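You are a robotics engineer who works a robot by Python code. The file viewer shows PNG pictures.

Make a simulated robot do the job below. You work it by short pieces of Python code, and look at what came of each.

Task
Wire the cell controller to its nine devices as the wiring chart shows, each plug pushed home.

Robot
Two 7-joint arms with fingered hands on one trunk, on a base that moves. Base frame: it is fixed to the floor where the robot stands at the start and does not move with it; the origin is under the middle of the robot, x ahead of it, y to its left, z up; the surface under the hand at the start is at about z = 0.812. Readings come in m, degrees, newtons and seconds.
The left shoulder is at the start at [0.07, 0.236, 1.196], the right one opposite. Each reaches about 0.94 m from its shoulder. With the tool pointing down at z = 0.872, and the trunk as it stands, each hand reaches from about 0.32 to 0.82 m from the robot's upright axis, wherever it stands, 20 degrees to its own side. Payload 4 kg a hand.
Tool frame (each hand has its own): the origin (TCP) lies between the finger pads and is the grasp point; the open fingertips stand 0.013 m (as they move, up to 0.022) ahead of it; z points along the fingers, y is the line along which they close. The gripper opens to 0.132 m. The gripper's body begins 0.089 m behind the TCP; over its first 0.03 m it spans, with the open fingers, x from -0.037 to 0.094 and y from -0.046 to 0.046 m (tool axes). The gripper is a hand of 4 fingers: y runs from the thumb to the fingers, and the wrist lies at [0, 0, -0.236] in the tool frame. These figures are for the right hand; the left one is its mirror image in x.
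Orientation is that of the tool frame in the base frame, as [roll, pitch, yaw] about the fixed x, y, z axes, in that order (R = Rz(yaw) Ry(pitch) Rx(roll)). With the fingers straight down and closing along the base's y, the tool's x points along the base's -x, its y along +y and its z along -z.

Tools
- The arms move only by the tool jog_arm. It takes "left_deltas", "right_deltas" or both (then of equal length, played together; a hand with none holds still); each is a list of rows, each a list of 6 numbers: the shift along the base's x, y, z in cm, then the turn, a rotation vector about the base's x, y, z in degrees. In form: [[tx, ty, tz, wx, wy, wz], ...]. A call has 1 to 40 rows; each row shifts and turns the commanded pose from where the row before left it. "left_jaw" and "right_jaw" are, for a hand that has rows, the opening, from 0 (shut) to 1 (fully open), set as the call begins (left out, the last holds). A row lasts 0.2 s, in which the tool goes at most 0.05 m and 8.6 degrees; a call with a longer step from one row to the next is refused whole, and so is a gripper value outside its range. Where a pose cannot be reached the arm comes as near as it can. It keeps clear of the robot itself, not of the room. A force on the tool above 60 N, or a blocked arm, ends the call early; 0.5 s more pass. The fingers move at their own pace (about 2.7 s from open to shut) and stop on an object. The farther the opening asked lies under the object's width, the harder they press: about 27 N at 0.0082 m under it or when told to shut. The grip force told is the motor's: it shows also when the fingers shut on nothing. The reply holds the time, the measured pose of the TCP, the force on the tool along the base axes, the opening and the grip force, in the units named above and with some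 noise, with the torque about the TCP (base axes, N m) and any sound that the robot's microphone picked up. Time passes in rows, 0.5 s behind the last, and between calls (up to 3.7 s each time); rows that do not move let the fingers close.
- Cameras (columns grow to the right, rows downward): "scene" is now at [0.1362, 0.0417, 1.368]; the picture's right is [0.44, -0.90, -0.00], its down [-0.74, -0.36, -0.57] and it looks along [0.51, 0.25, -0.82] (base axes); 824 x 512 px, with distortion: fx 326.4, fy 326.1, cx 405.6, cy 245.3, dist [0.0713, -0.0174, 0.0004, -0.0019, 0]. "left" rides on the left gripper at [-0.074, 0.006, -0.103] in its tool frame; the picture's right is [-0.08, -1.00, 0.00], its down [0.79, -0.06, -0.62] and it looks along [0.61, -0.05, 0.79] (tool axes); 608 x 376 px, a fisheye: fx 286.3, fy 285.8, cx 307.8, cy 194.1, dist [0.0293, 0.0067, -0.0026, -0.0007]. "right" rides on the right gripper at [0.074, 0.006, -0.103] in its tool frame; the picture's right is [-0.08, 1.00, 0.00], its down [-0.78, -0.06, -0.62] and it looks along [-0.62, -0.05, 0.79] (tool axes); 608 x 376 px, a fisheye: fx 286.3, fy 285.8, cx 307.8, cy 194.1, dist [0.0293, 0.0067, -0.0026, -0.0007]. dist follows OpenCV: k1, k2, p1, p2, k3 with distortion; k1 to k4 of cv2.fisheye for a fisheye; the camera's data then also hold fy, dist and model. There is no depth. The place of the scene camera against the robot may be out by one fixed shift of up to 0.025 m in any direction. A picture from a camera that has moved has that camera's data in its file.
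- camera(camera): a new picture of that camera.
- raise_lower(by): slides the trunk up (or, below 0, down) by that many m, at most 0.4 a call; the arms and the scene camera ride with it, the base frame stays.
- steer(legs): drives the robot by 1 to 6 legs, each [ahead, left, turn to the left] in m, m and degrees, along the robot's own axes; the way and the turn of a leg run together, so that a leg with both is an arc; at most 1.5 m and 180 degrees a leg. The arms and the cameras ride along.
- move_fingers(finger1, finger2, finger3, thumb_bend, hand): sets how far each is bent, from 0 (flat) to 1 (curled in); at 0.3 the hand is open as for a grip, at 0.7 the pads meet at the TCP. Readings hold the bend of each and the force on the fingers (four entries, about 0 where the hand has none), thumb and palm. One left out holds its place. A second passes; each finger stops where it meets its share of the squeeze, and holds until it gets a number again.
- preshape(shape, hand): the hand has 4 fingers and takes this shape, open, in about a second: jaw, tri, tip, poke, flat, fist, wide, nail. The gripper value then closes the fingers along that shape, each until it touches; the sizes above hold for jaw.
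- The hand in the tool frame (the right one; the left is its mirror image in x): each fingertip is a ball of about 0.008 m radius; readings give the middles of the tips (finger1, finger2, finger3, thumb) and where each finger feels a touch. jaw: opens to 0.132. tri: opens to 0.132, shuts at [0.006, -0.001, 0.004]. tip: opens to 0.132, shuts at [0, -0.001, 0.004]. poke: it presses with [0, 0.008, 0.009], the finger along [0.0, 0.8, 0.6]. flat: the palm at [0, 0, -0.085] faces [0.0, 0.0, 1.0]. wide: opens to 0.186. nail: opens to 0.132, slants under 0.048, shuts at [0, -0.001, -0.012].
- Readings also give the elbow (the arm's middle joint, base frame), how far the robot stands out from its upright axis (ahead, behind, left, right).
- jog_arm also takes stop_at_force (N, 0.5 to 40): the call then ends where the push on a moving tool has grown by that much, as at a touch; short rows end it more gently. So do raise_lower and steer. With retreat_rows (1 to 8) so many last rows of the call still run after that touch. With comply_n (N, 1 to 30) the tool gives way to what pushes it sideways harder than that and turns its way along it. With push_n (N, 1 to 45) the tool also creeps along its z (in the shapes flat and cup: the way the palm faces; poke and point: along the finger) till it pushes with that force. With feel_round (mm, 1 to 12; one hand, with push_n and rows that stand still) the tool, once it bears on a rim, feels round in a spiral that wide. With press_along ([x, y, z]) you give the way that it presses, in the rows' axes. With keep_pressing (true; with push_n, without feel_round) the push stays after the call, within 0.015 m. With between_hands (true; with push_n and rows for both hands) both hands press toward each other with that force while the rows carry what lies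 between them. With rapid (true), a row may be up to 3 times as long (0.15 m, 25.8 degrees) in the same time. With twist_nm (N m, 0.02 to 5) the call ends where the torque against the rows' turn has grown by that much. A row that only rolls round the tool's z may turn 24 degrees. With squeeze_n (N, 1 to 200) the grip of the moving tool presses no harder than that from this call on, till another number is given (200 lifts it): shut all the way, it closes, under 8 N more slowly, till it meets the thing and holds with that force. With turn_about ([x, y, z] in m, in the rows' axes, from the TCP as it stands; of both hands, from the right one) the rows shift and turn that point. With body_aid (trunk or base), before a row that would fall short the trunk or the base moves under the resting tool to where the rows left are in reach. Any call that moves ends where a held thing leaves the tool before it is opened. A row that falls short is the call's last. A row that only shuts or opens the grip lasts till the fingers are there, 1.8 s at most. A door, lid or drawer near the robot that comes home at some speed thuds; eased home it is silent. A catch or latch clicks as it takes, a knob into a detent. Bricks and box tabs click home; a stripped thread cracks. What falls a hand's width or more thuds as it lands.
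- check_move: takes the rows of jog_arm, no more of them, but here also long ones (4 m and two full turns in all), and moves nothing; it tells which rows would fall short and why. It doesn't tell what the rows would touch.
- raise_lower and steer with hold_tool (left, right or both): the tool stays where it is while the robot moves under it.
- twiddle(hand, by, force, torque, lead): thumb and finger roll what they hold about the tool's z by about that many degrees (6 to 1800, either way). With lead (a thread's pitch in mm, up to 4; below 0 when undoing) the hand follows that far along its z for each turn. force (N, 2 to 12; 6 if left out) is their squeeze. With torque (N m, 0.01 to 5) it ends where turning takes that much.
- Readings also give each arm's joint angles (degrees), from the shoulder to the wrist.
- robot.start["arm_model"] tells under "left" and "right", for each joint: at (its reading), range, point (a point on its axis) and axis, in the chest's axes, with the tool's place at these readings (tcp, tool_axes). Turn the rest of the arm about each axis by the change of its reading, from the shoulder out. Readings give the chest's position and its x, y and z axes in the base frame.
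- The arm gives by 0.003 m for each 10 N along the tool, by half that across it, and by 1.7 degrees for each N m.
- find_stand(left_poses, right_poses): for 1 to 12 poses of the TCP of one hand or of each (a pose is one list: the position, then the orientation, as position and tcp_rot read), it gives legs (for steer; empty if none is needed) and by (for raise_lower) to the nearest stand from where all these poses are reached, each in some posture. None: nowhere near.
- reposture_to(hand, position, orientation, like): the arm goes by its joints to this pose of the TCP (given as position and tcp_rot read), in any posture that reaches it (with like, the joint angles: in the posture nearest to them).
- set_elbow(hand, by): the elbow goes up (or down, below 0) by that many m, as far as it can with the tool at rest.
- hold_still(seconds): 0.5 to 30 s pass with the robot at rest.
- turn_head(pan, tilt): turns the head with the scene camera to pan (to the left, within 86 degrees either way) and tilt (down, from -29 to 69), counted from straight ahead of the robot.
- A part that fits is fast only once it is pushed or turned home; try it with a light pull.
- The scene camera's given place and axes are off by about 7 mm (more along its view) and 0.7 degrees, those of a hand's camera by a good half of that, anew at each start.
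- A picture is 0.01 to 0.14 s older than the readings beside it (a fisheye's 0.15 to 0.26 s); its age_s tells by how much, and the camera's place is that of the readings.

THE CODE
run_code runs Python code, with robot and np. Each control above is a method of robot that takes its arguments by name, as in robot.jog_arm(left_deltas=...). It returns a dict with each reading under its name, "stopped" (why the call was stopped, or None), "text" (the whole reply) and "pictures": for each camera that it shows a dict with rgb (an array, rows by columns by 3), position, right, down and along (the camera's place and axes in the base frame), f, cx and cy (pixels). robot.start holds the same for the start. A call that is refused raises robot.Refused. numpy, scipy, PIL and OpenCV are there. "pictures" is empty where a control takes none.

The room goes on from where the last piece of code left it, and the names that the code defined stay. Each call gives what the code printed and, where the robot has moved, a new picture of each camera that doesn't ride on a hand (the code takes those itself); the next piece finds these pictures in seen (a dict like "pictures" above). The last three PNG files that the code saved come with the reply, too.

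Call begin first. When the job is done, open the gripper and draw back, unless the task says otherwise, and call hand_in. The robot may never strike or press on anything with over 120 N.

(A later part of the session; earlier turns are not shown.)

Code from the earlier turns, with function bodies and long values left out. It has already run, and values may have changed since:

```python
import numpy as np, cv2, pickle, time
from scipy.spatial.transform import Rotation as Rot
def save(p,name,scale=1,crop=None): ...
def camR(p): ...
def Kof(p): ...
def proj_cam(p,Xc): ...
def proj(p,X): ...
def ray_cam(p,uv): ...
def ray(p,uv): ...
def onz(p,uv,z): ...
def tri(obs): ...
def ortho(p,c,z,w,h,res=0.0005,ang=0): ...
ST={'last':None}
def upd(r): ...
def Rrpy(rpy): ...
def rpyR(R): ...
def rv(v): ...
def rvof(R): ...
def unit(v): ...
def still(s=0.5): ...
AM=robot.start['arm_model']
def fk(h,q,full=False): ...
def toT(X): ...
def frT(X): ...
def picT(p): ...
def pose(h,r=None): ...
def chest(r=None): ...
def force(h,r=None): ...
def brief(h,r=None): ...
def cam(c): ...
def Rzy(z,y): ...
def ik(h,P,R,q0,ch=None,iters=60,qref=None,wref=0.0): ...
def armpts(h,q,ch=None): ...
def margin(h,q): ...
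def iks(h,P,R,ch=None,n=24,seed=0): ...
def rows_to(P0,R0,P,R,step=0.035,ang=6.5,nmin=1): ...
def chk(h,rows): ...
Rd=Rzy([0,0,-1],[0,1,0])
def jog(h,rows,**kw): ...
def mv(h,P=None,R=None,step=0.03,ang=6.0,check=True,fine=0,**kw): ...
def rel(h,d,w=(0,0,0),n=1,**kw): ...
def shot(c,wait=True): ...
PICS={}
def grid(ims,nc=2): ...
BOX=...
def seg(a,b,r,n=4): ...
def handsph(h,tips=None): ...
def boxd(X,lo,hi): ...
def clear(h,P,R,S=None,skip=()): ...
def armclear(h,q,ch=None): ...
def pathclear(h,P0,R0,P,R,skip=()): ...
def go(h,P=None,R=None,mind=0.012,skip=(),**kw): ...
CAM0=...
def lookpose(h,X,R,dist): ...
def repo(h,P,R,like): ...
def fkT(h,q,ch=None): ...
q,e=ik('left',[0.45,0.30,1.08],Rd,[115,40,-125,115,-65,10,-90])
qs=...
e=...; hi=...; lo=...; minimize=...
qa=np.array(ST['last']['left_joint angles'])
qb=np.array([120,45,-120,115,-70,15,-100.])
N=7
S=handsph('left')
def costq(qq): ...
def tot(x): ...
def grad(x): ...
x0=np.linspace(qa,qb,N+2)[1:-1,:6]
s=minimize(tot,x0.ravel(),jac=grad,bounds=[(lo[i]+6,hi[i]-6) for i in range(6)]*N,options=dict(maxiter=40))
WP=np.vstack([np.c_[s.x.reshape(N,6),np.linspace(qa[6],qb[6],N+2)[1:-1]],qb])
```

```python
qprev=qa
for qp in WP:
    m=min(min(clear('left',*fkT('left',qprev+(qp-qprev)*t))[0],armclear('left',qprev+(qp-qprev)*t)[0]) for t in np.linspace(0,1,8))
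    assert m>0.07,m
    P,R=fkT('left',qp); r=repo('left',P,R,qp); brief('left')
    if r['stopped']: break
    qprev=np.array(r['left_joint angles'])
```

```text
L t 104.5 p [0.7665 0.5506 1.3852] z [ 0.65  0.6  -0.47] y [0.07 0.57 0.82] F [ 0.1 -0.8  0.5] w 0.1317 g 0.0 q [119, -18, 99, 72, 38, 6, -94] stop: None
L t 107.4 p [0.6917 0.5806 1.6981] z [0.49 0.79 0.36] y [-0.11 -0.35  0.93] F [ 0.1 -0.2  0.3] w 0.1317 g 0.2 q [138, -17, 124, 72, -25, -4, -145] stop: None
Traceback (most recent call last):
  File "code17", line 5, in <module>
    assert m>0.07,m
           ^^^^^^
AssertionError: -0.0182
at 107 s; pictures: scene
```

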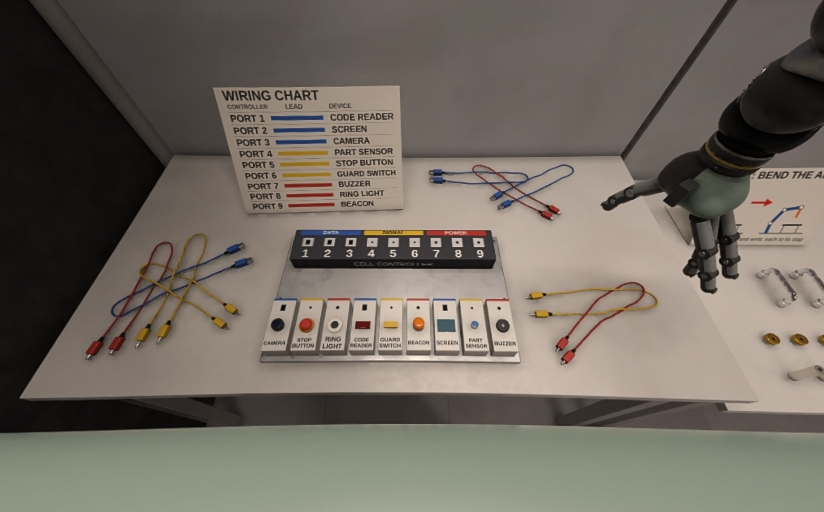

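```python
print(toT(ST['last']['left_elbow']))
r=upd(robot.set_elbow(hand='left',by=-0.25)); brief('left'); print(toT(r['left_elbow'])); print(r['text'][:200])
qprev=np.array(r['left_joint angles'])
for qp in WP[2:4]:
    print([min(clear('left',*fkT('left',qprev+(qp-qprev)*t))[0],armclear('left',qprev+(qp-qprev)*t)[0]) for t in np.linspace(0,1,8)])
```

```text
[0.3116 0.1582 1.5564]
L t 107.8 p [0.6917 0.5801 1.698 ] z [0.49 0.79 0.36] y [-0.11 -0.35  0.93] F [ 0.5  0.2 -0.2] w 0.1317 g 0.0 q [138, -17, 124, 72, -25, -4, -145] stop: None
[0.3115 0.1579 1.5547]
t: 107.8
left_position: [0.4282, 0.7948, 1.698]
left_tcp_rot: [68.7, -4.9, 171.6]
left_ft_force: [0.4, 0.4, -0.2]
left_ft_torque: [0.02, -0.01, -0.02]
left_gripper_width: 0.1317
left_grip_force: 0.0
l
[0.1338, 0.0566, 0.005, -0.0177, -0.0101, 0.0273, 0.0923, 0.181]
[0.1338, 0.0186, -0.0375, -0.029, 0.0417, 0.1639, 0.307, 0.284]
at 108 s; pictures: scene
```

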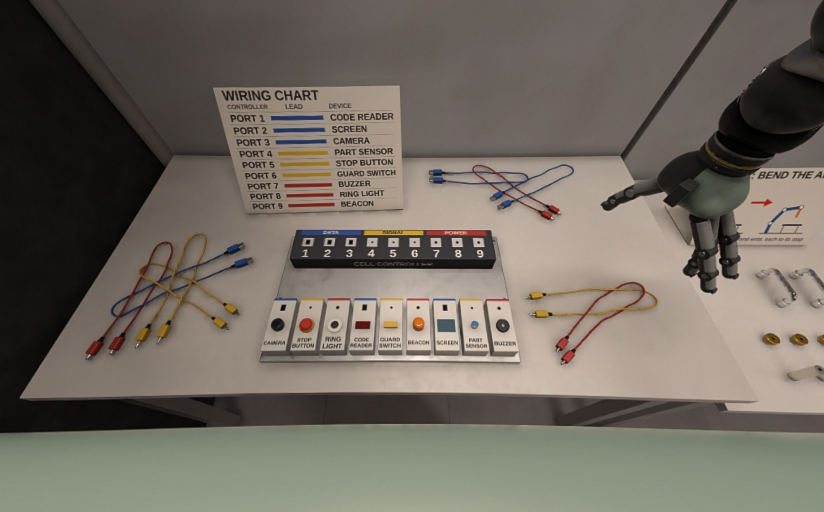

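```python
WP2=[[135,-8,105,68,-30,-20,-135],[132,-6,80,68,-30,-25,-125],[122,-5,55,72,-30,-20,-115],[105,2,25,80,-25,-10,-105],WP[3],WP[4],WP[5],WP[6],WP[7]]
qprev=np.array(ST['last']['left_joint angles'])
for qp in WP2:
    qp=np.array(qp,float)
    m=min(min(clear('left',*fkT('left',qprev+(qp-qprev)*t))[0],armclear('left',qprev+(qp-qprev)*t)[0]) for t in np.linspace(0,1,8))
    P,R=fkT('left',qp); print(m,P.round(2))
    if m<0.07: break
    r=repo('left',P,R,qp); brief('left')
    if r['stopped']: break
    qprev=np.array(r['left_joint angles'])
    if abs(qprev[2]-qp[2])>25: break
```

```text
0.0392 [0.56 0.65 1.84]
at 108 s; pictures: none, as the robot has not moved
```

```python
WP2=[[130,-10,105,55,-45,-25,-135],[125,-8,80,55,-45,-30,-125],[118,-7,55,60,-40,-25,-115],[105,0,25,75,-30,-10,-105],WP[3],WP[4],WP[5],WP[6],WP[7]]
qprev=np.array(ST['last']['left_joint angles'])
for qp in WP2:
    qp=np.array(qp,float)
    m=min(min(clear('left',*fkT('left',qprev+(qp-qprev)*t))[0],armclear('left',qprev+(qp-qprev)*t)[0]) for t in np.linspace(0,1,8))
    P,R=fkT('left',qp); print(m,P.round(2))
    if m<0.07: break
    r=repo('left',P,R,qp); brief('left')
    if r['stopped']: break
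    qprev=np.array(r['left_joint angles'])
    if abs(qprev[2]-qp[2])>25: break
```

```text
0.1241 [0.61 0.5  1.91]
L t 109.0 p [0.6063 0.4958 1.9084] z [0.24 0.31 0.92] y [-0.36 -0.85  0.38] F [ 0.9 -0.7  0.2] w 0.1317 g 0.1 q [131, -11, 105, 57, -45, -25, -135] stop: None
0.1827 [0.56 0.43 1.97]
L t 110.8 p [0.559  0.4277 1.9736] z [ 0.26 -0.    0.96] y [-0.26 -0.96  0.07] F [ 0.3 -0.   0.2] w 0.1317 g 0.0 q [129, -10, 88, 56, -45, -36, -132] stop: None
0.2423 [0.54 0.37 2.  ]
L t 112.2 p [0.5368 0.367  2.0037] z [ 0.3  -0.1   0.95] y [-0.13 -0.99 -0.06] F [-0.4  1.   0.2] w 0.1317 g 0.1 q [121, -10, 61, 60, -40, -29, -120] stop: None
0.2803 [0.47 0.32 2.  ]
L t 114.1 p [0.4654 0.3209 1.9987] z [ 0.14 -0.12  0.98] y [ 0.16 -0.98 -0.14] F [-0.3 -0.4 -1.3] w 0.1317 g 0.0 q [114, -14, 50, 74, -43, -22, -125] stop: None
0.284 [0.5  0.19 1.87]
L t 116.9 p [0.4984 0.1866 1.8669] z [ 0.12 -0.38  0.92] y [ 0.34 -0.85 -0.4 ] F [ 0.6 -0.1  0.1] w 0.1317 g 0.0 q [82, 15, -4, 96, -17, 1, -97] stop: None
0.286 [ 0.58 -0.03  1.66]
L t 120.1 p [ 0.5817 -0.0287  1.6631] z [ 0.28 -0.88  0.39] y [ 0.28 -0.31 -0.91] F [-0.1 -0.7  0.6] w 0.1317 g 0.1 q [111, 42, -78, 98, 4, 10, -75] stop: None
at 120 s; pictures: scene
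```

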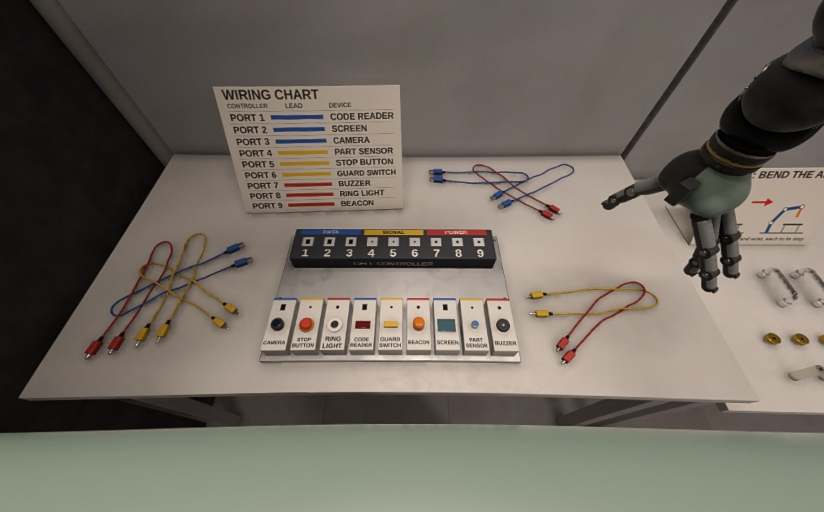

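```python
for qp in [WP[5],WP[6],WP[7]]:
    P,R=fkT('left',qp); go('left',P,R,mind=0.05); brief('left')
n=0
for X,yaw,tilt,roll,d in [((0.5,0.14,0.86),0,-30,0,0.22),((0.5,0.14,0.86),45,-15,0,0.22),((0.5,0.10,0.86),90,10,0,0.25),((0.5,0.12,0.86),90,-25,0,0.22),((0.5,0.14,0.86),135,-20,0,0.22),((0.5,0.14,0.86),180,0,0,0.25),((0.5,0.18,0.86),180,-30,0,0.22),((0.5,0.15,0.86),170,-20,-15,0.30)]:
    R=rv([roll,0,0])@rv([0,0,yaw])@rv([0,tilt,0])@Rd; P=lookpose('left',X,R,d)
    try:
        go('left',P,R); brief('left'); PICS['lc%d'%n]=shot('left'); n+=1
    except RuntimeError as e: print(yaw,tilt,str(e)[:200])
save(grid([PICS[k] for k in PICS if k.startswith('lc')],3),'a.png',0.7)
```

```text
L t 122.6 p [ 0.6454 -0.049   1.4007] z [ 0.4  -0.87 -0.29] y [ 0.06  0.34 -0.94] F [-0.4  0.1  0.3] w 0.1317 g 0.1 q [115, 40, -95, 98, -22, 14, -84] stop: None
L t 125.8 p [ 0.5379 -0.0029  1.1697] z [ 0.17 -0.54 -0.82] y [ 0.03  0.84 -0.55] F [-0.3 -0.5 -0.4] w 0.1317 g 0.2 q [120, 36, -110, 111, -43, 18, -93] stop: None
L t 128.3 p [0.4914 0.2236 1.0602] z [ 0.04 -0.06 -1.  ] y [-0.22  0.97 -0.06] F [-0.8 -0.6  0.1] w 0.1317 g 0.0 q [124, 44, -124, 116, -67, 17, -98] stop: None
L t 130.1 p [0.5175 0.1443 0.9516] z [ 0.5  -0.   -0.87] y [ 0.  1. -0.] F [0.1 0.3 0.7] w 0.1317 g 0.1 q [105, 30, -126, 124, -59, -34, -91] stop: None
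L t 132.9 p [0.5254 0.1706 0.9451] z [ 0.18  0.18 -0.97] y [-0.71  0.71  0.  ] F [-1.2  0.8 -0.1] w 0.1317 g 0.0 q [102, 25, -118, 107, -73, -9, -55] stop: None
L t 135.9 p [0.494  0.1957 0.9387] z [ 0.   -0.17 -0.99] y [-1.  0. -0.] F [-0.5  0.9  0.3] w 0.1317 g 0.1 q [96, 46, -110, 108, -65, 3, -30] stop: None
L t 138.3 p [0.4958 0.1481 0.9499] z [-0.    0.42 -0.91] y [-1.   -0.01 -0.  ] F [-0.5  0.5  0.4] w 0.1317 g 0.1 q [108, 3, -130, 96, -75, 13, -4] stop: None
L t 140.9 p [0.4728 0.1613 0.947 ] z [-0.24  0.24 -0.94] y [-0.71 -0.71  0.  ] F [-0.8  0.1 -0.2] w 0.1317 g 0.0 q [105, 14, -126, 93, -75, 23, 28] stop: None
L t 143.8 p [0.4209 0.1342 0.9526] z [-0.  0. -1.] y [ 0. -1. -0.] F [-0.2  0.1  1.1] w 0.1317 g 0.1 q [104, 31, -117, 122, -68, 0, 88] stop: None
L t 145.9 p [0.4832 0.1742 0.952 ] z [-0.49  0.   -0.87] y [-0. -1.  0.] F [-1.3 -0.6  0.4] w 0.1317 g 0.1 q [102, 17, -130, 78, -75, 44, 52] stop: None
L t 147.8 p [0.4402 0.1957 1.0169] z [-0.34 -0.19 -0.92] y [-0.17 -0.95  0.25] F [-0.2 -0.  -0.5] w 0.1317 g 0.0 q [112, 40, -122, 105, -68, 34, 50] stop: None
at 148 s; pictures: scene, a.png
```

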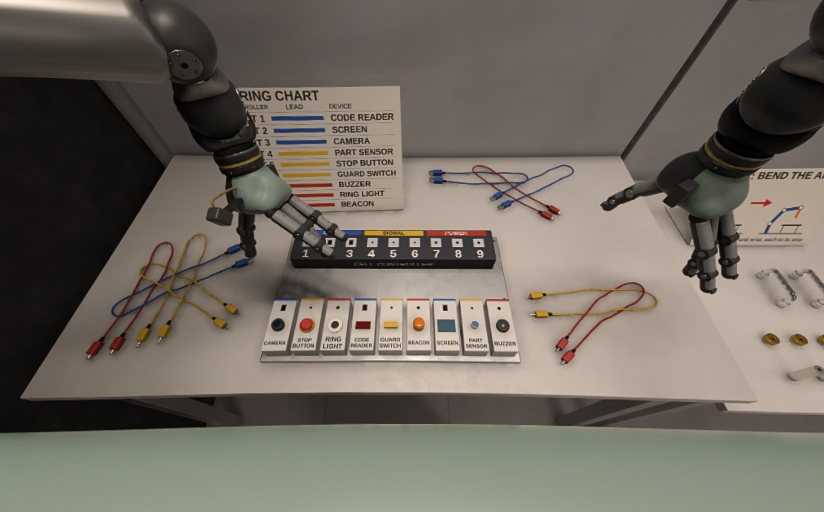

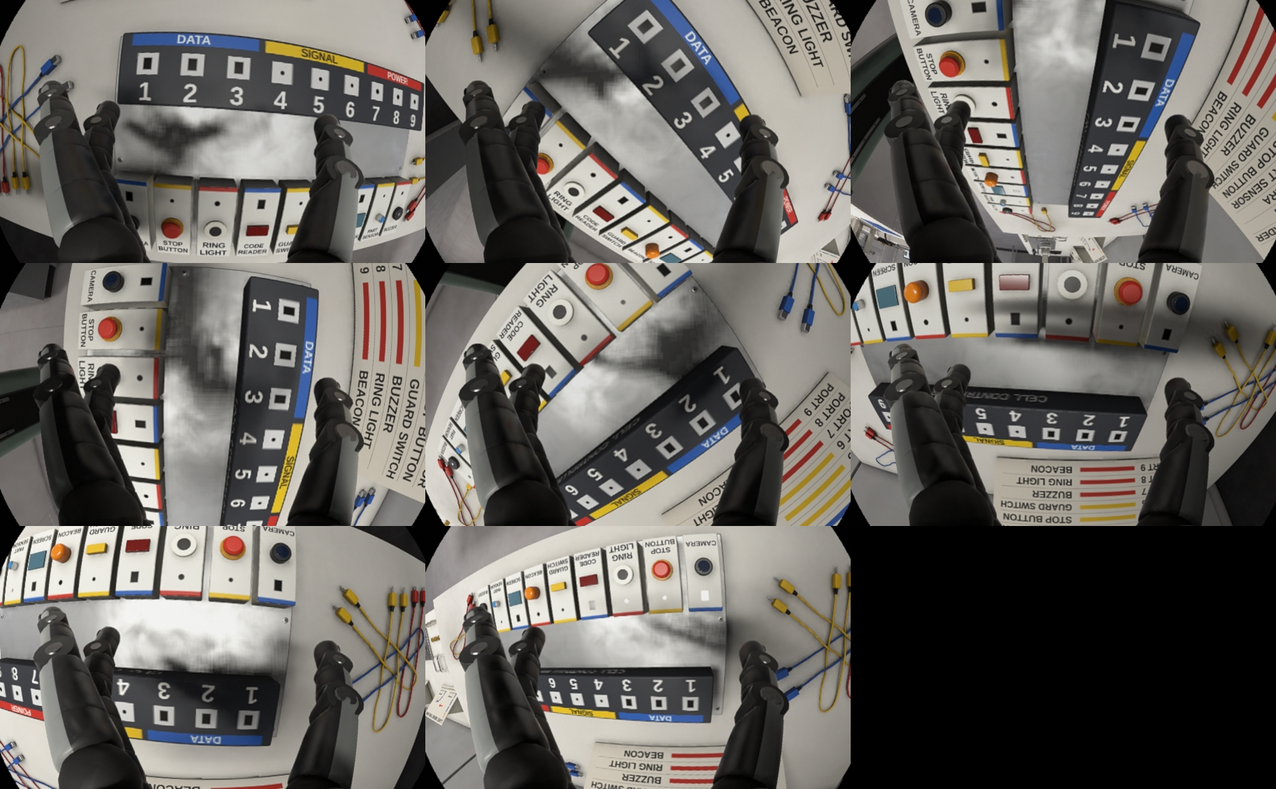

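```python
pickle.dump(PICS,open('pics0.pkl','wb'))
ims=[]
for k in ['lc0','lc6','rb1','rc5']:
    im,f=ortho(PICS[k],(0.5,0.03),0.858,0.56,0.28,0.001); ims.append(im)
save(grid(ims),'a.png')
```

```text
at 148 s; pictures: a.png
```

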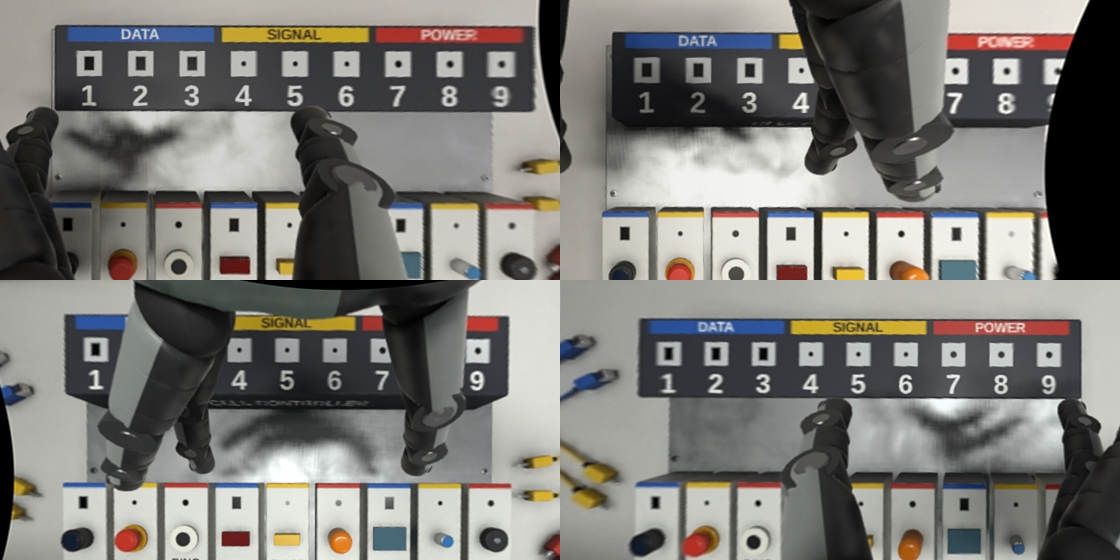

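```python
lib6 = r'''
from scipy.optimize import least_squares
from scipy import ndimage as ndi
CAL={'left':np.zeros(6),'right':np.zeros(6),'scene':np.zeros(6)}
def corr(p,c=None):
    c=CAL[p['cam']] if c is None else c
    R=camR(p); q=dict(p); q['position']=p['position']+R@c[:3]; R2=R@Rot.from_rotvec(c[3:]).as_matrix()
    q['right'],q['down'],q['along']=R2.T; return q
KIND=list('bbbyyyrrr')+list('byrbyrbyr')
AREA={'b':8*13e-6,'y':np.pi*0.0022**2,'r':np.pi*0.003**2}
def findsock(p,X,kind,win=0.012,res=0.00025):
    uv=proj(p,X)[0]; H,W=p['rgb'].shape[:2]
    if not(8<uv[0]<W-8 and 8<uv[1]<H-8): return None
    v=X-p['position']; d=np.linalg.norm(v)
    if d>(0.33 if p['cam']!='scene' else 2) or -v[2]/d<0.35: return None
    s=2*(win+0.012)
    im,f=ortho(p,X,X[2],s,s,res); g=cv2.GaussianBlur(im.astype(np.float32).mean(2),(0,0),1.0)
    bg=cv2.morphologyEx(g,cv2.MORPH_CLOSE,np.ones((int(0.013/res)|1,)*2))
    dk=(bg-g)/(bg+1); best=None
    for th in (0.45,0.3,0.15):
        lab,n=ndi.label(dk>th)
        for i in range(1,n+1):
            m=lab==i; a=m.sum()*res*res
            if not 0.35*AREA[kind]<a<2.2*AREA[kind]: continue
            ys,xs=np.nonzero(m)
            if xs.min()==0 or ys.min()==0 or xs.max()==m.shape[1]-1 or ys.max()==m.shape[0]-1: continue
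            ring=ndi.binary_dilation(m,iterations=int(0.004/res))&~ndi.binary_dilation(m,iterations=int(0.0025/res))
            if g[ring].min()<0.72*np.median(g[ring]) or np.median(g[ring])<80: continue
            if im[m].mean(0).max()-im[m].mean(0).min()>25: continue
            md=ndi.binary_dilation(m,iterations=int(0.0015/res)); w=np.clip(np.median(g[ring])-g,0,None)*md
            cy,cx=ndi.center_of_mass(w); Y=f(cx,cy); e=np.linalg.norm(Y-X)
            if e<win and (best is None or e<best[0]): best=(e,Y)
        if best: return proj(p,best[1])[0]
    return None
'''
open('lib6.py','w').write(lib6); exec(lib6)
SOCK=np.array([[0.572,0.213-0.0495*i,0.858] for i in range(9)]+[[0.414,0.236-0.053*i,0.858] for i in range(9)])
keys=[k for k in PICS if k!='r1']
def detect(win):
    obs=[]
    for k in keys:
        p=corr(PICS[k])
        for j in range(18):
            uv=findsock(p,SOCK[j],KIND[j],win)
            if uv is not None: obs.append((k,j,uv))
    return obs
def ba(obs,perpose=False):
    global SOCK
    byk={k:([o[1] for o in obs if o[0]==k],np.array([o[2] for o in obs if o[0]==k])) for k in keys if any(o[0]==k for o in obs)}
    ks=list(byk)
    def res(x,parts=False):
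        c={'left':x[:6],'right':x[6:12]}; X=x[12:66].reshape(18,3); out=[]; D=x[66:].reshape(-1,6) if perpose else None
        for i,k in enumerate(ks):
            js,uv=byk[k]; cc=c[PICS[k]['cam']]+(D[i] if perpose else 0)
            out.append((proj(corr(PICS[k],cc),X[js])-uv).ravel())
        if parts: return out
        out.append((X-SOCK).ravel()*5); out.append(x[:12]*10)
        if perpose: out.append((D/np.r_[[0.0007]*3,[0.002]*3]*0.25).ravel())
        return np.concatenate(out)
    x0=np.r_[CAL['left'],CAL['right'],SOCK.ravel(),np.zeros(6*len(ks)*perpose)]
    s=least_squares(res,x0,loss='soft_l1',f_scale=0.7,x_scale=0.001,max_nfev=30)
    CAL['left'],CAL['right']=s.x[:6],s.x[6:12]; SOCK=s.x[12:66].reshape(18,3)
    print({k:(len(o)//2,round(float(np.sqrt(np.mean(o**2))),2)) for k,o in zip(ks,res(s.x,True))})
    return s.x[66:].reshape(-1,6),ks
t=time.time()
obs=detect(0.018); ba(obs); obs=detect(0.006); ba(obs); D,ks=ba(obs,True)
print(CAL); print(SOCK); print(D.std(0)); print(time.time()-t)
```

```text
{'rb0': (10, 0.52), 'rb1': (14, 0.63), 'rb4': (7, 0.31), 'rc0': (13, 0.28), 'rc1': (9, 0.29), 'rc2': (12, 0.39), 'rc3': (10, 0.26), 'rc4': (8, 0.38), 'rc5': (10, 0.35), 'rc6': (5, 0.49), 'lc0': (11, 0.34), 'lc1': (8, 0.48), 'lc2': (8, 0.48), 'lc3': (12, 0.49), 'lc4': (7, 0.52), 'lc5': (9, 1.02), 'lc6': (10, 1.05), 'lc7': (2, 1.05)}
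{'rb0': (10, 0.48), 'rb1': (13, 0.66), 'rb4': (7, 0.35), 'rc0': (11, 0.29), 'rc1': (9, 0.29), 'rc2': (12, 0.38), 'rc3': (9, 0.25), 'rc4': (8, 0.37), 'rc5': (10, 0.4), 'rc6': (5, 0.45), 'lc0': (11, 0.35), 'lc1': (8, 0.46), 'lc2': (9, 0.47), 'lc3': (12, 0.49), 'lc4': (7, 0.53), 'lc5': (9, 1.05), 'lc6': (10, 1.0), 'lc7': (3, 0.94)}
{'rb0': (10, 0.1), 'rb1': (13, 0.11), 'rb4': (7, 0.05), 'rc0': (11, 0.08), 'rc1': (9, 0.08), 'rc2': (12, 0.06), 'rc3': (9, 0.09), 'rc4': (8, 0.09), 'rc5': (10, 0.05), 'rc6': (5, 0.05), 'lc0': (11, 0.05), 'lc1': (8, 0.08), 'lc2': (9, 0.05), 'lc3': (12, 0.07), 'lc4': (7, 0.07), 'lc5': (9, 0.07), 'lc6': (10, 0.08), 'lc7': (3, 0.17)}
{'left': array([-0.0022,  0.0033,  0.0054,  0.0011,  0.0001, -0.    ]), 'right': array([-0.0035, -0.0005, -0.0108,  0.0069, -0.0024, -0.002 ]), 'scene': array([0., 0., 0., 0., 0., 0.])}
[[ 0.5726  0.221   0.8584]
 [ 0.5725  0.1708  0.8584]
 [ 0.5725  0.1207  0.8583]
 [ 0.5723  0.0705  0.8584]
 [ 0.5722  0.0204  0.8584]
 [ 0.572  -0.0296  0.8586]
 [ 0.5719 -0.0797  0.8585]
 [ 0.5717 -0.1298  0.8587]
 [ 0.5717 -0.1799  0.8585]
 [ 0.4114  0.2453  0.8494]
 [ 0.4112  0.1892  0.8495]
 [ 0.4111  0.1332  0.8495]
 [ 0.411   0.077   0.8496]
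 [ 0.4108  0.0209  0.8495]
 [ 0.4107 -0.0352  0.8495]
 [ 0.4105 -0.0913  0.8496]
 [ 0.4105 -0.1474  0.8495]
 [ 0.4104 -0.2035  0.8496]]
[0.0004 0.0003 0.0006 0.0008 0.0007 0.0011]
22.530808925628662
at 148 s; pictures: none, as the robot has not moved
```

```python
# regularise the sockets to the grid
for a_,b_,sp in [(0,9,0.050),(9,18,0.056)]:
    c=SOCK[a_:b_].mean(0); d=unit(SOCK[b_-1]-SOCK[a_]); d[2]=0
    SOCK[a_:b_]=c+np.outer(np.arange(9)-4,d)*sp
pickle.dump((CAL,SOCK),open('cal.pkl','wb'))
BOX['devs']=((0.30,-0.232,0.8),(0.432,0.274,0.850)); BOX['ctrl']=((0.525,-0.215,0.8),(0.612,0.256,0.859)); BOX['knobs']=((0.36,-0.22,0.8),(0.39,0.26,0.875)); BOX['plate']=((0.30,-0.235,0.8),(0.62,0.28,0.818))
def sh(c): return corr(shot(c))
R=rv([0,0,100])@rv([0,-35,0])@Rd
for i,(X,d) in enumerate([((0.47,0.47,0.815),0.26),((0.55,0.40,0.815),0.17),((0.45,0.50,0.815),0.17)]):
    go('left',lookpose('left',X,R,d),R); brief('left'); PICS['lp%d'%i]=sh('left')
save(ortho(PICS['lp0'],(0.47,0.47),0.818,0.42,0.36,0.0004)[0],'a.png')
save(grid([ortho(PICS['lp1'],(0.555,0.385),0.818,0.12,0.10,0.0002)[0],ortho(corr(PICS['r1']),(0.365,-0.325),0.82,0.12,0.10,0.0002)[0],ortho(corr(PICS['r1']),(0.452,-0.29),0.82,0.12,0.10,0.0002)[0],ortho(PICS['lp2'],(0.47,0.52),0.815,0.18,0.15,0.0003)[0]]),'b.png')
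```

```text
L t 151.4 p [0.4603 0.4806 0.9479] z [-0.1   0.57 -0.82] y [-0.99 -0.17  0.01] F [-0.1  0.2 -1. ] w 0.1317 g 0.0 q [113, 39, -148, 102, -78, -5, -24] stop: None
L t 153.6 p [0.5484 0.406  0.8569] z [-0.09  0.56 -0.82] y [-0.98 -0.17 -0.01] F [ 0.4  0.  -0.8] w 0.1317 g 0.0 q [94, 20, -142, 74, -73, 2, -26] stop: None
L t 155.7 p [0.4458 0.5066 0.86  ] z [-0.1   0.57 -0.82] y [-0.98 -0.17  0.  ] F [-0.4  0.8  0.1] w 0.1317 g 0.0 q [97, 43, -141, 94, -74, -15, -27] stop: None
at 156 s; pictures: scene, a.png, b.png
```

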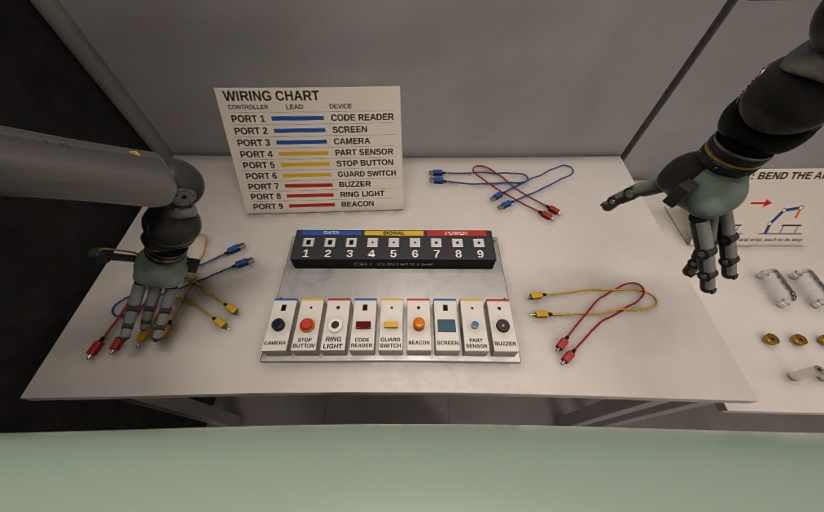

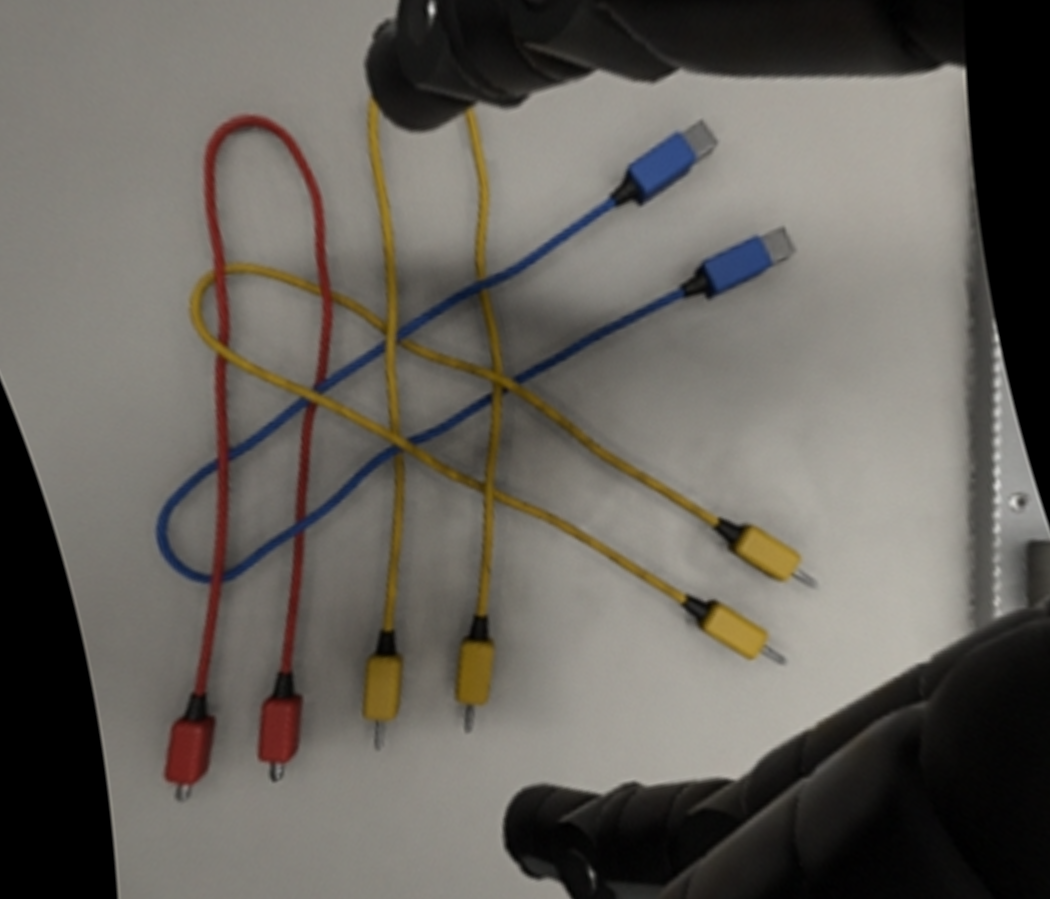

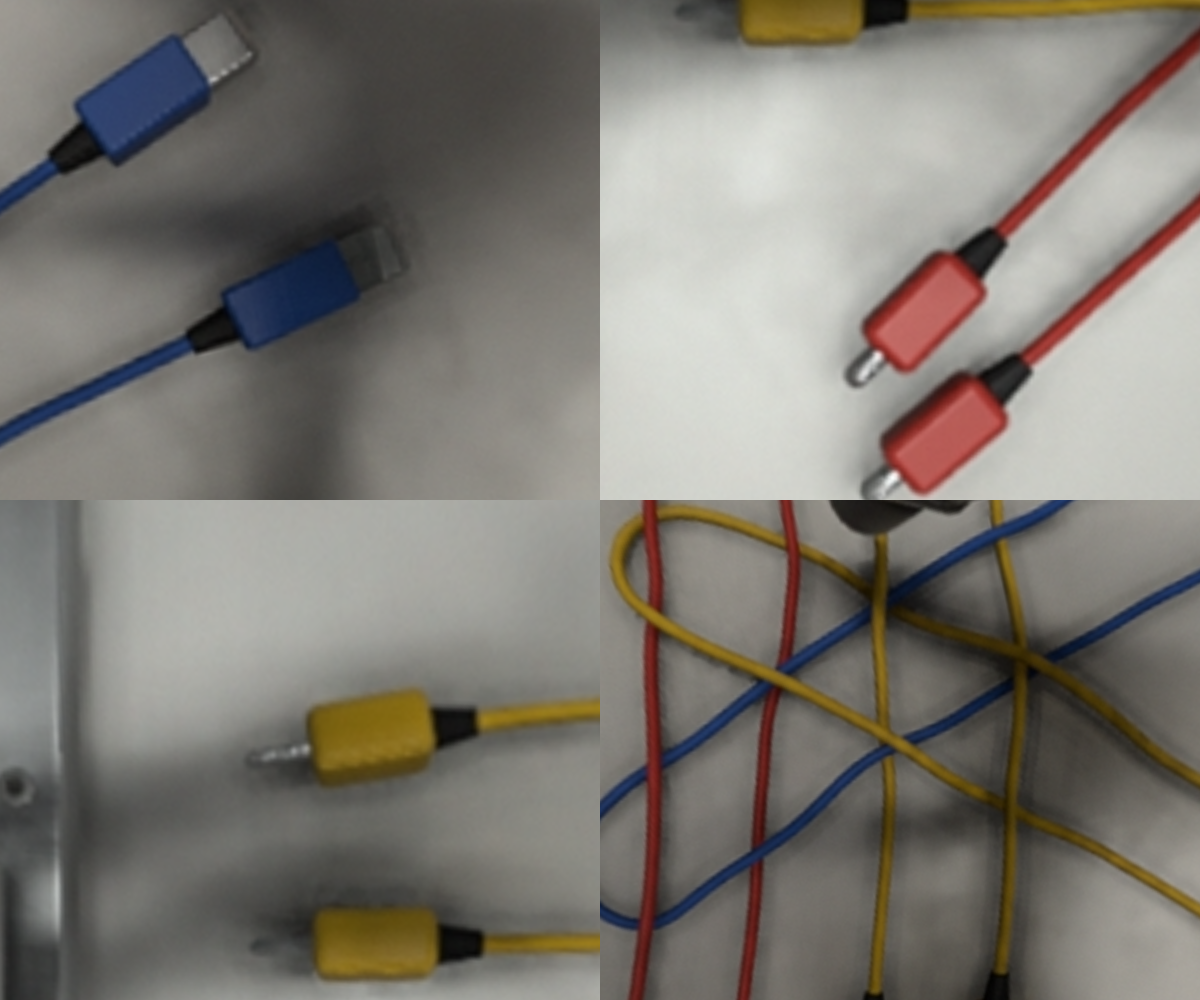

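```python
go('left',[0.45,0.42,1.03])
go('right',[0.45,-0.30,1.05],Rd); go('right',[0.47,-0.15,1.15],Rd); brief('right')
ims=[]
upd(robot.turn_head(pan=-22,tilt=35))
for kw in [dict(finger1=0.85,finger3=0.85,finger2=0.6,thumb_bend=0.6),dict(finger1=1,finger3=1,finger2=0.65,thumb_bend=0.65),dict(finger1=0,finger3=1,finger2=0.65,thumb_bend=0.65)]:
    r=upd(robot.move_fingers(hand='right',**kw)); r=still(2.0)
    print(r['right_bend'],r['right_fingertips'],r['right_gripper_width'],r['right_shape'])
    s_=cam('scene'); uv=proj(s_,pose('right')[0]+[0,0,0.05])[0]
    ims+= [cam('right')['rgb'],cv2.resize(s_['rgb'][int(uv[1])-80:int(uv[1])+80,int(uv[0])-100:int(uv[0])+100],(470,376),interpolation=cv2.INTER_CUBIC)]
upd(robot.turn_head(pan=0,tilt=55))
save(grid(ims),'a.png')
```

```text
R t 165.1 p [ 0.4698 -0.1484  1.1508] z [ 0. -0. -1.] y [-0.  1. -0.] F [0.2 0.5 0.6] w 0.1316 g 0.1 q [132, 32, -117, 116, -72, 30, 80] stop: None
[0.85, 0.6, 0.85, 0.6] [[0.0234, -0.0139, -0.017], [0.0007, 0.0239, 0.005], [-0.0231, -0.0134, -0.0162], [0.0003, -0.0272, 0.004]] 0.0184 fingers
[1.0, 0.65, 1.0, 0.67] [[0.0227, -0.0222, -0.0437], [-0.0003, 0.0166, 0.0049], [-0.0231, -0.0216, -0.0444], [0.0002, -0.0098, -0.0038]] 0.0327 fingers
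[0.31, 0.65, 1.0, 0.65] [[0.0228, 0.0728, -0.0009], [-0.0003, 0.0166, 0.0049], [-0.0231, -0.0216, -0.0444], [0.0008, -0.0179, 0.0028]] 0.0791 fingers
at 178 s; pictures: scene, a.png
```

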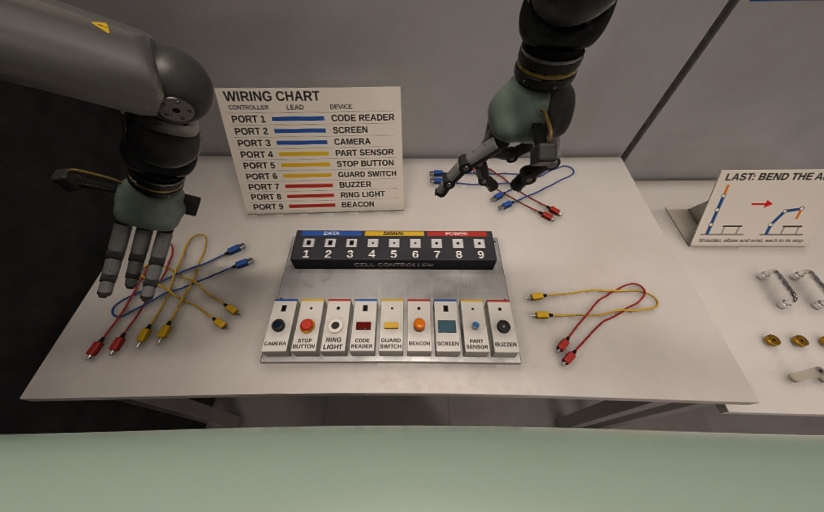

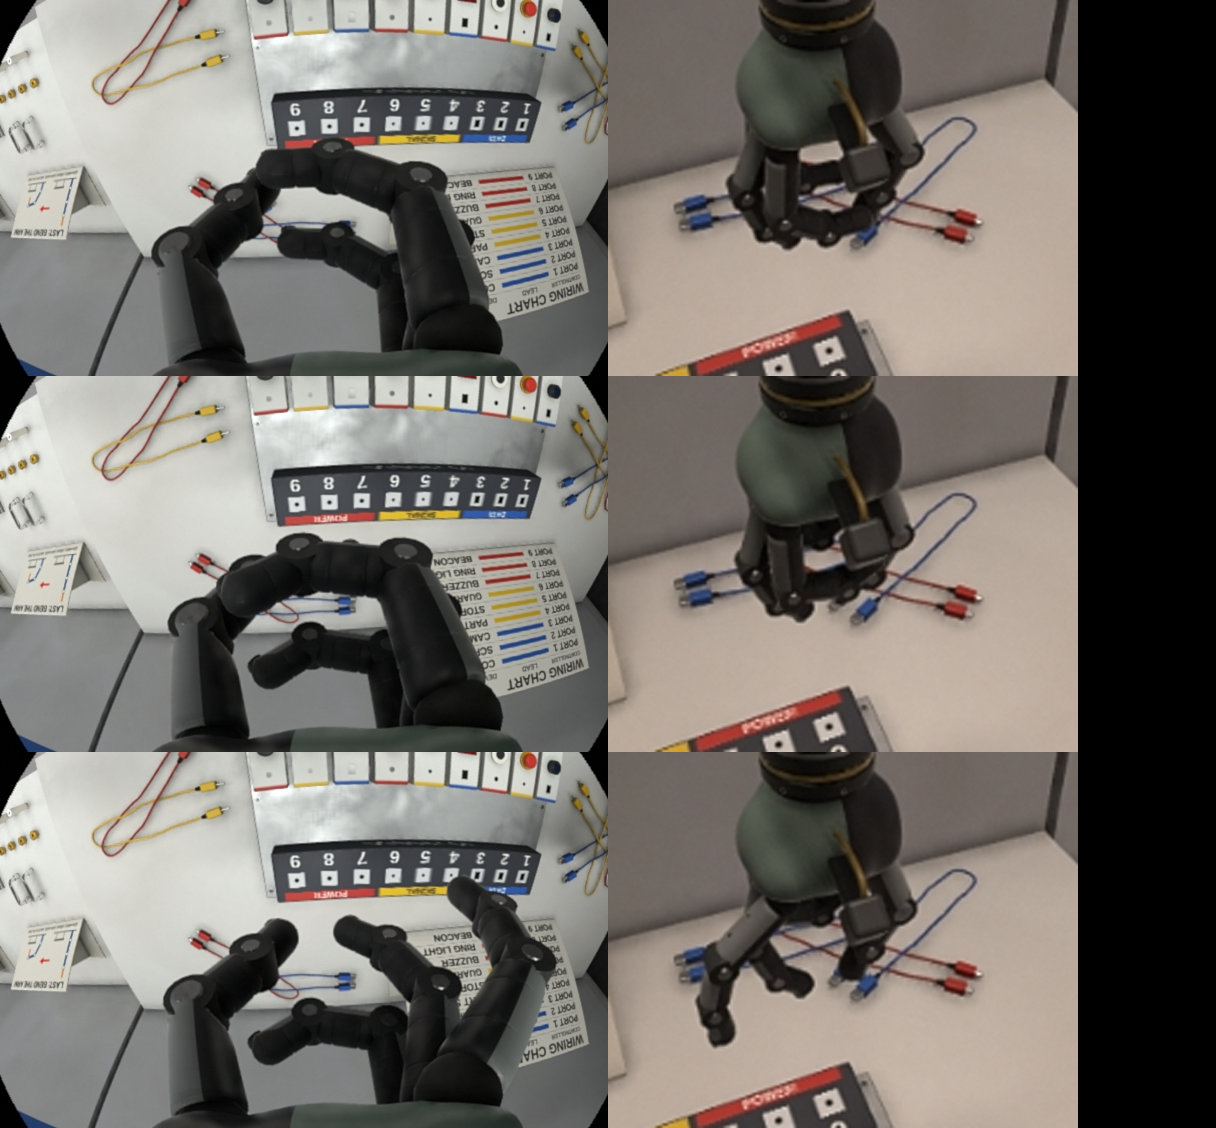

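```python
upd(robot.preshape(shape='tip',hand='right'))
def downR(h,yaw,tilt=0):
    """tool down; camera side points to table direction yaw (deg from +u to +v); tilt>0 raises the camera over the TCP"""
    c=np.array([np.cos(np.radians(yaw)),np.sin(np.radians(yaw)),0]); x=c if h=='right' else -c
    z=np.array([0,0,-1.]); y=np.cross(z,x); R=np.array([x,y,z]).T
    return R@rv([0,tilt if h=='right' else -tilt,0])
R=downR('right',-90,35); print(R[:,2],R@CAM0['right'][1])
go('right',[0.45,-0.33,1.0],Rd)
for i,(X,d,R) in enumerate([((0.43,-0.40,0.815),0.22,downR('right',-90,35)),((0.42,-0.31,0.815),0.165,downR('right',-90,35)),((0.42,-0.31,0.815),0.20,downR('right',-90,-10))]):
    go('right',lookpose('right',X,R,d),R); brief('right'); PICS['rp%d'%i]=sh('right')
save(grid([PICS['rp%d'%i] for i in range(3)]+[ortho(PICS['rp0'],(0.45,-0.47),0.815,0.152,0.094,0.00025)[0]]),'a.png')
```

```text
[ 0.     -0.5736 -0.8192] [ 0.0485  0.0517 -0.9975]
R t 186.0 p [ 0.4255 -0.4092  0.906 ] z [ 0.   -0.58 -0.82] y [-1. -0. -0.] F [ 0.4  0.9 -0.4] w 0.1319 g 0.0 q [107, 31, -147, 114, -75, -13, -11] stop: None
R t 188.4 p [ 0.4172 -0.3178  0.8526] z [ 0.   -0.57 -0.82] y [-1. -0. -0.] F [ 0.7 -0.3 -0.4] w 0.1319 g 0.1 q [96, 18, -141, 108, -76, -11, 0] stop: None
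R t 191.7 p [ 0.4164 -0.3665  0.8592] z [ 0.01  0.17 -0.98] y [-1.   -0.   -0.01] F [0.2 0.5 0.5] w 0.1319 g 0.1 q [93, 72, -122, 110, -56, -1, -55] stop: None
at 192 s; pictures: scene, a.png
```

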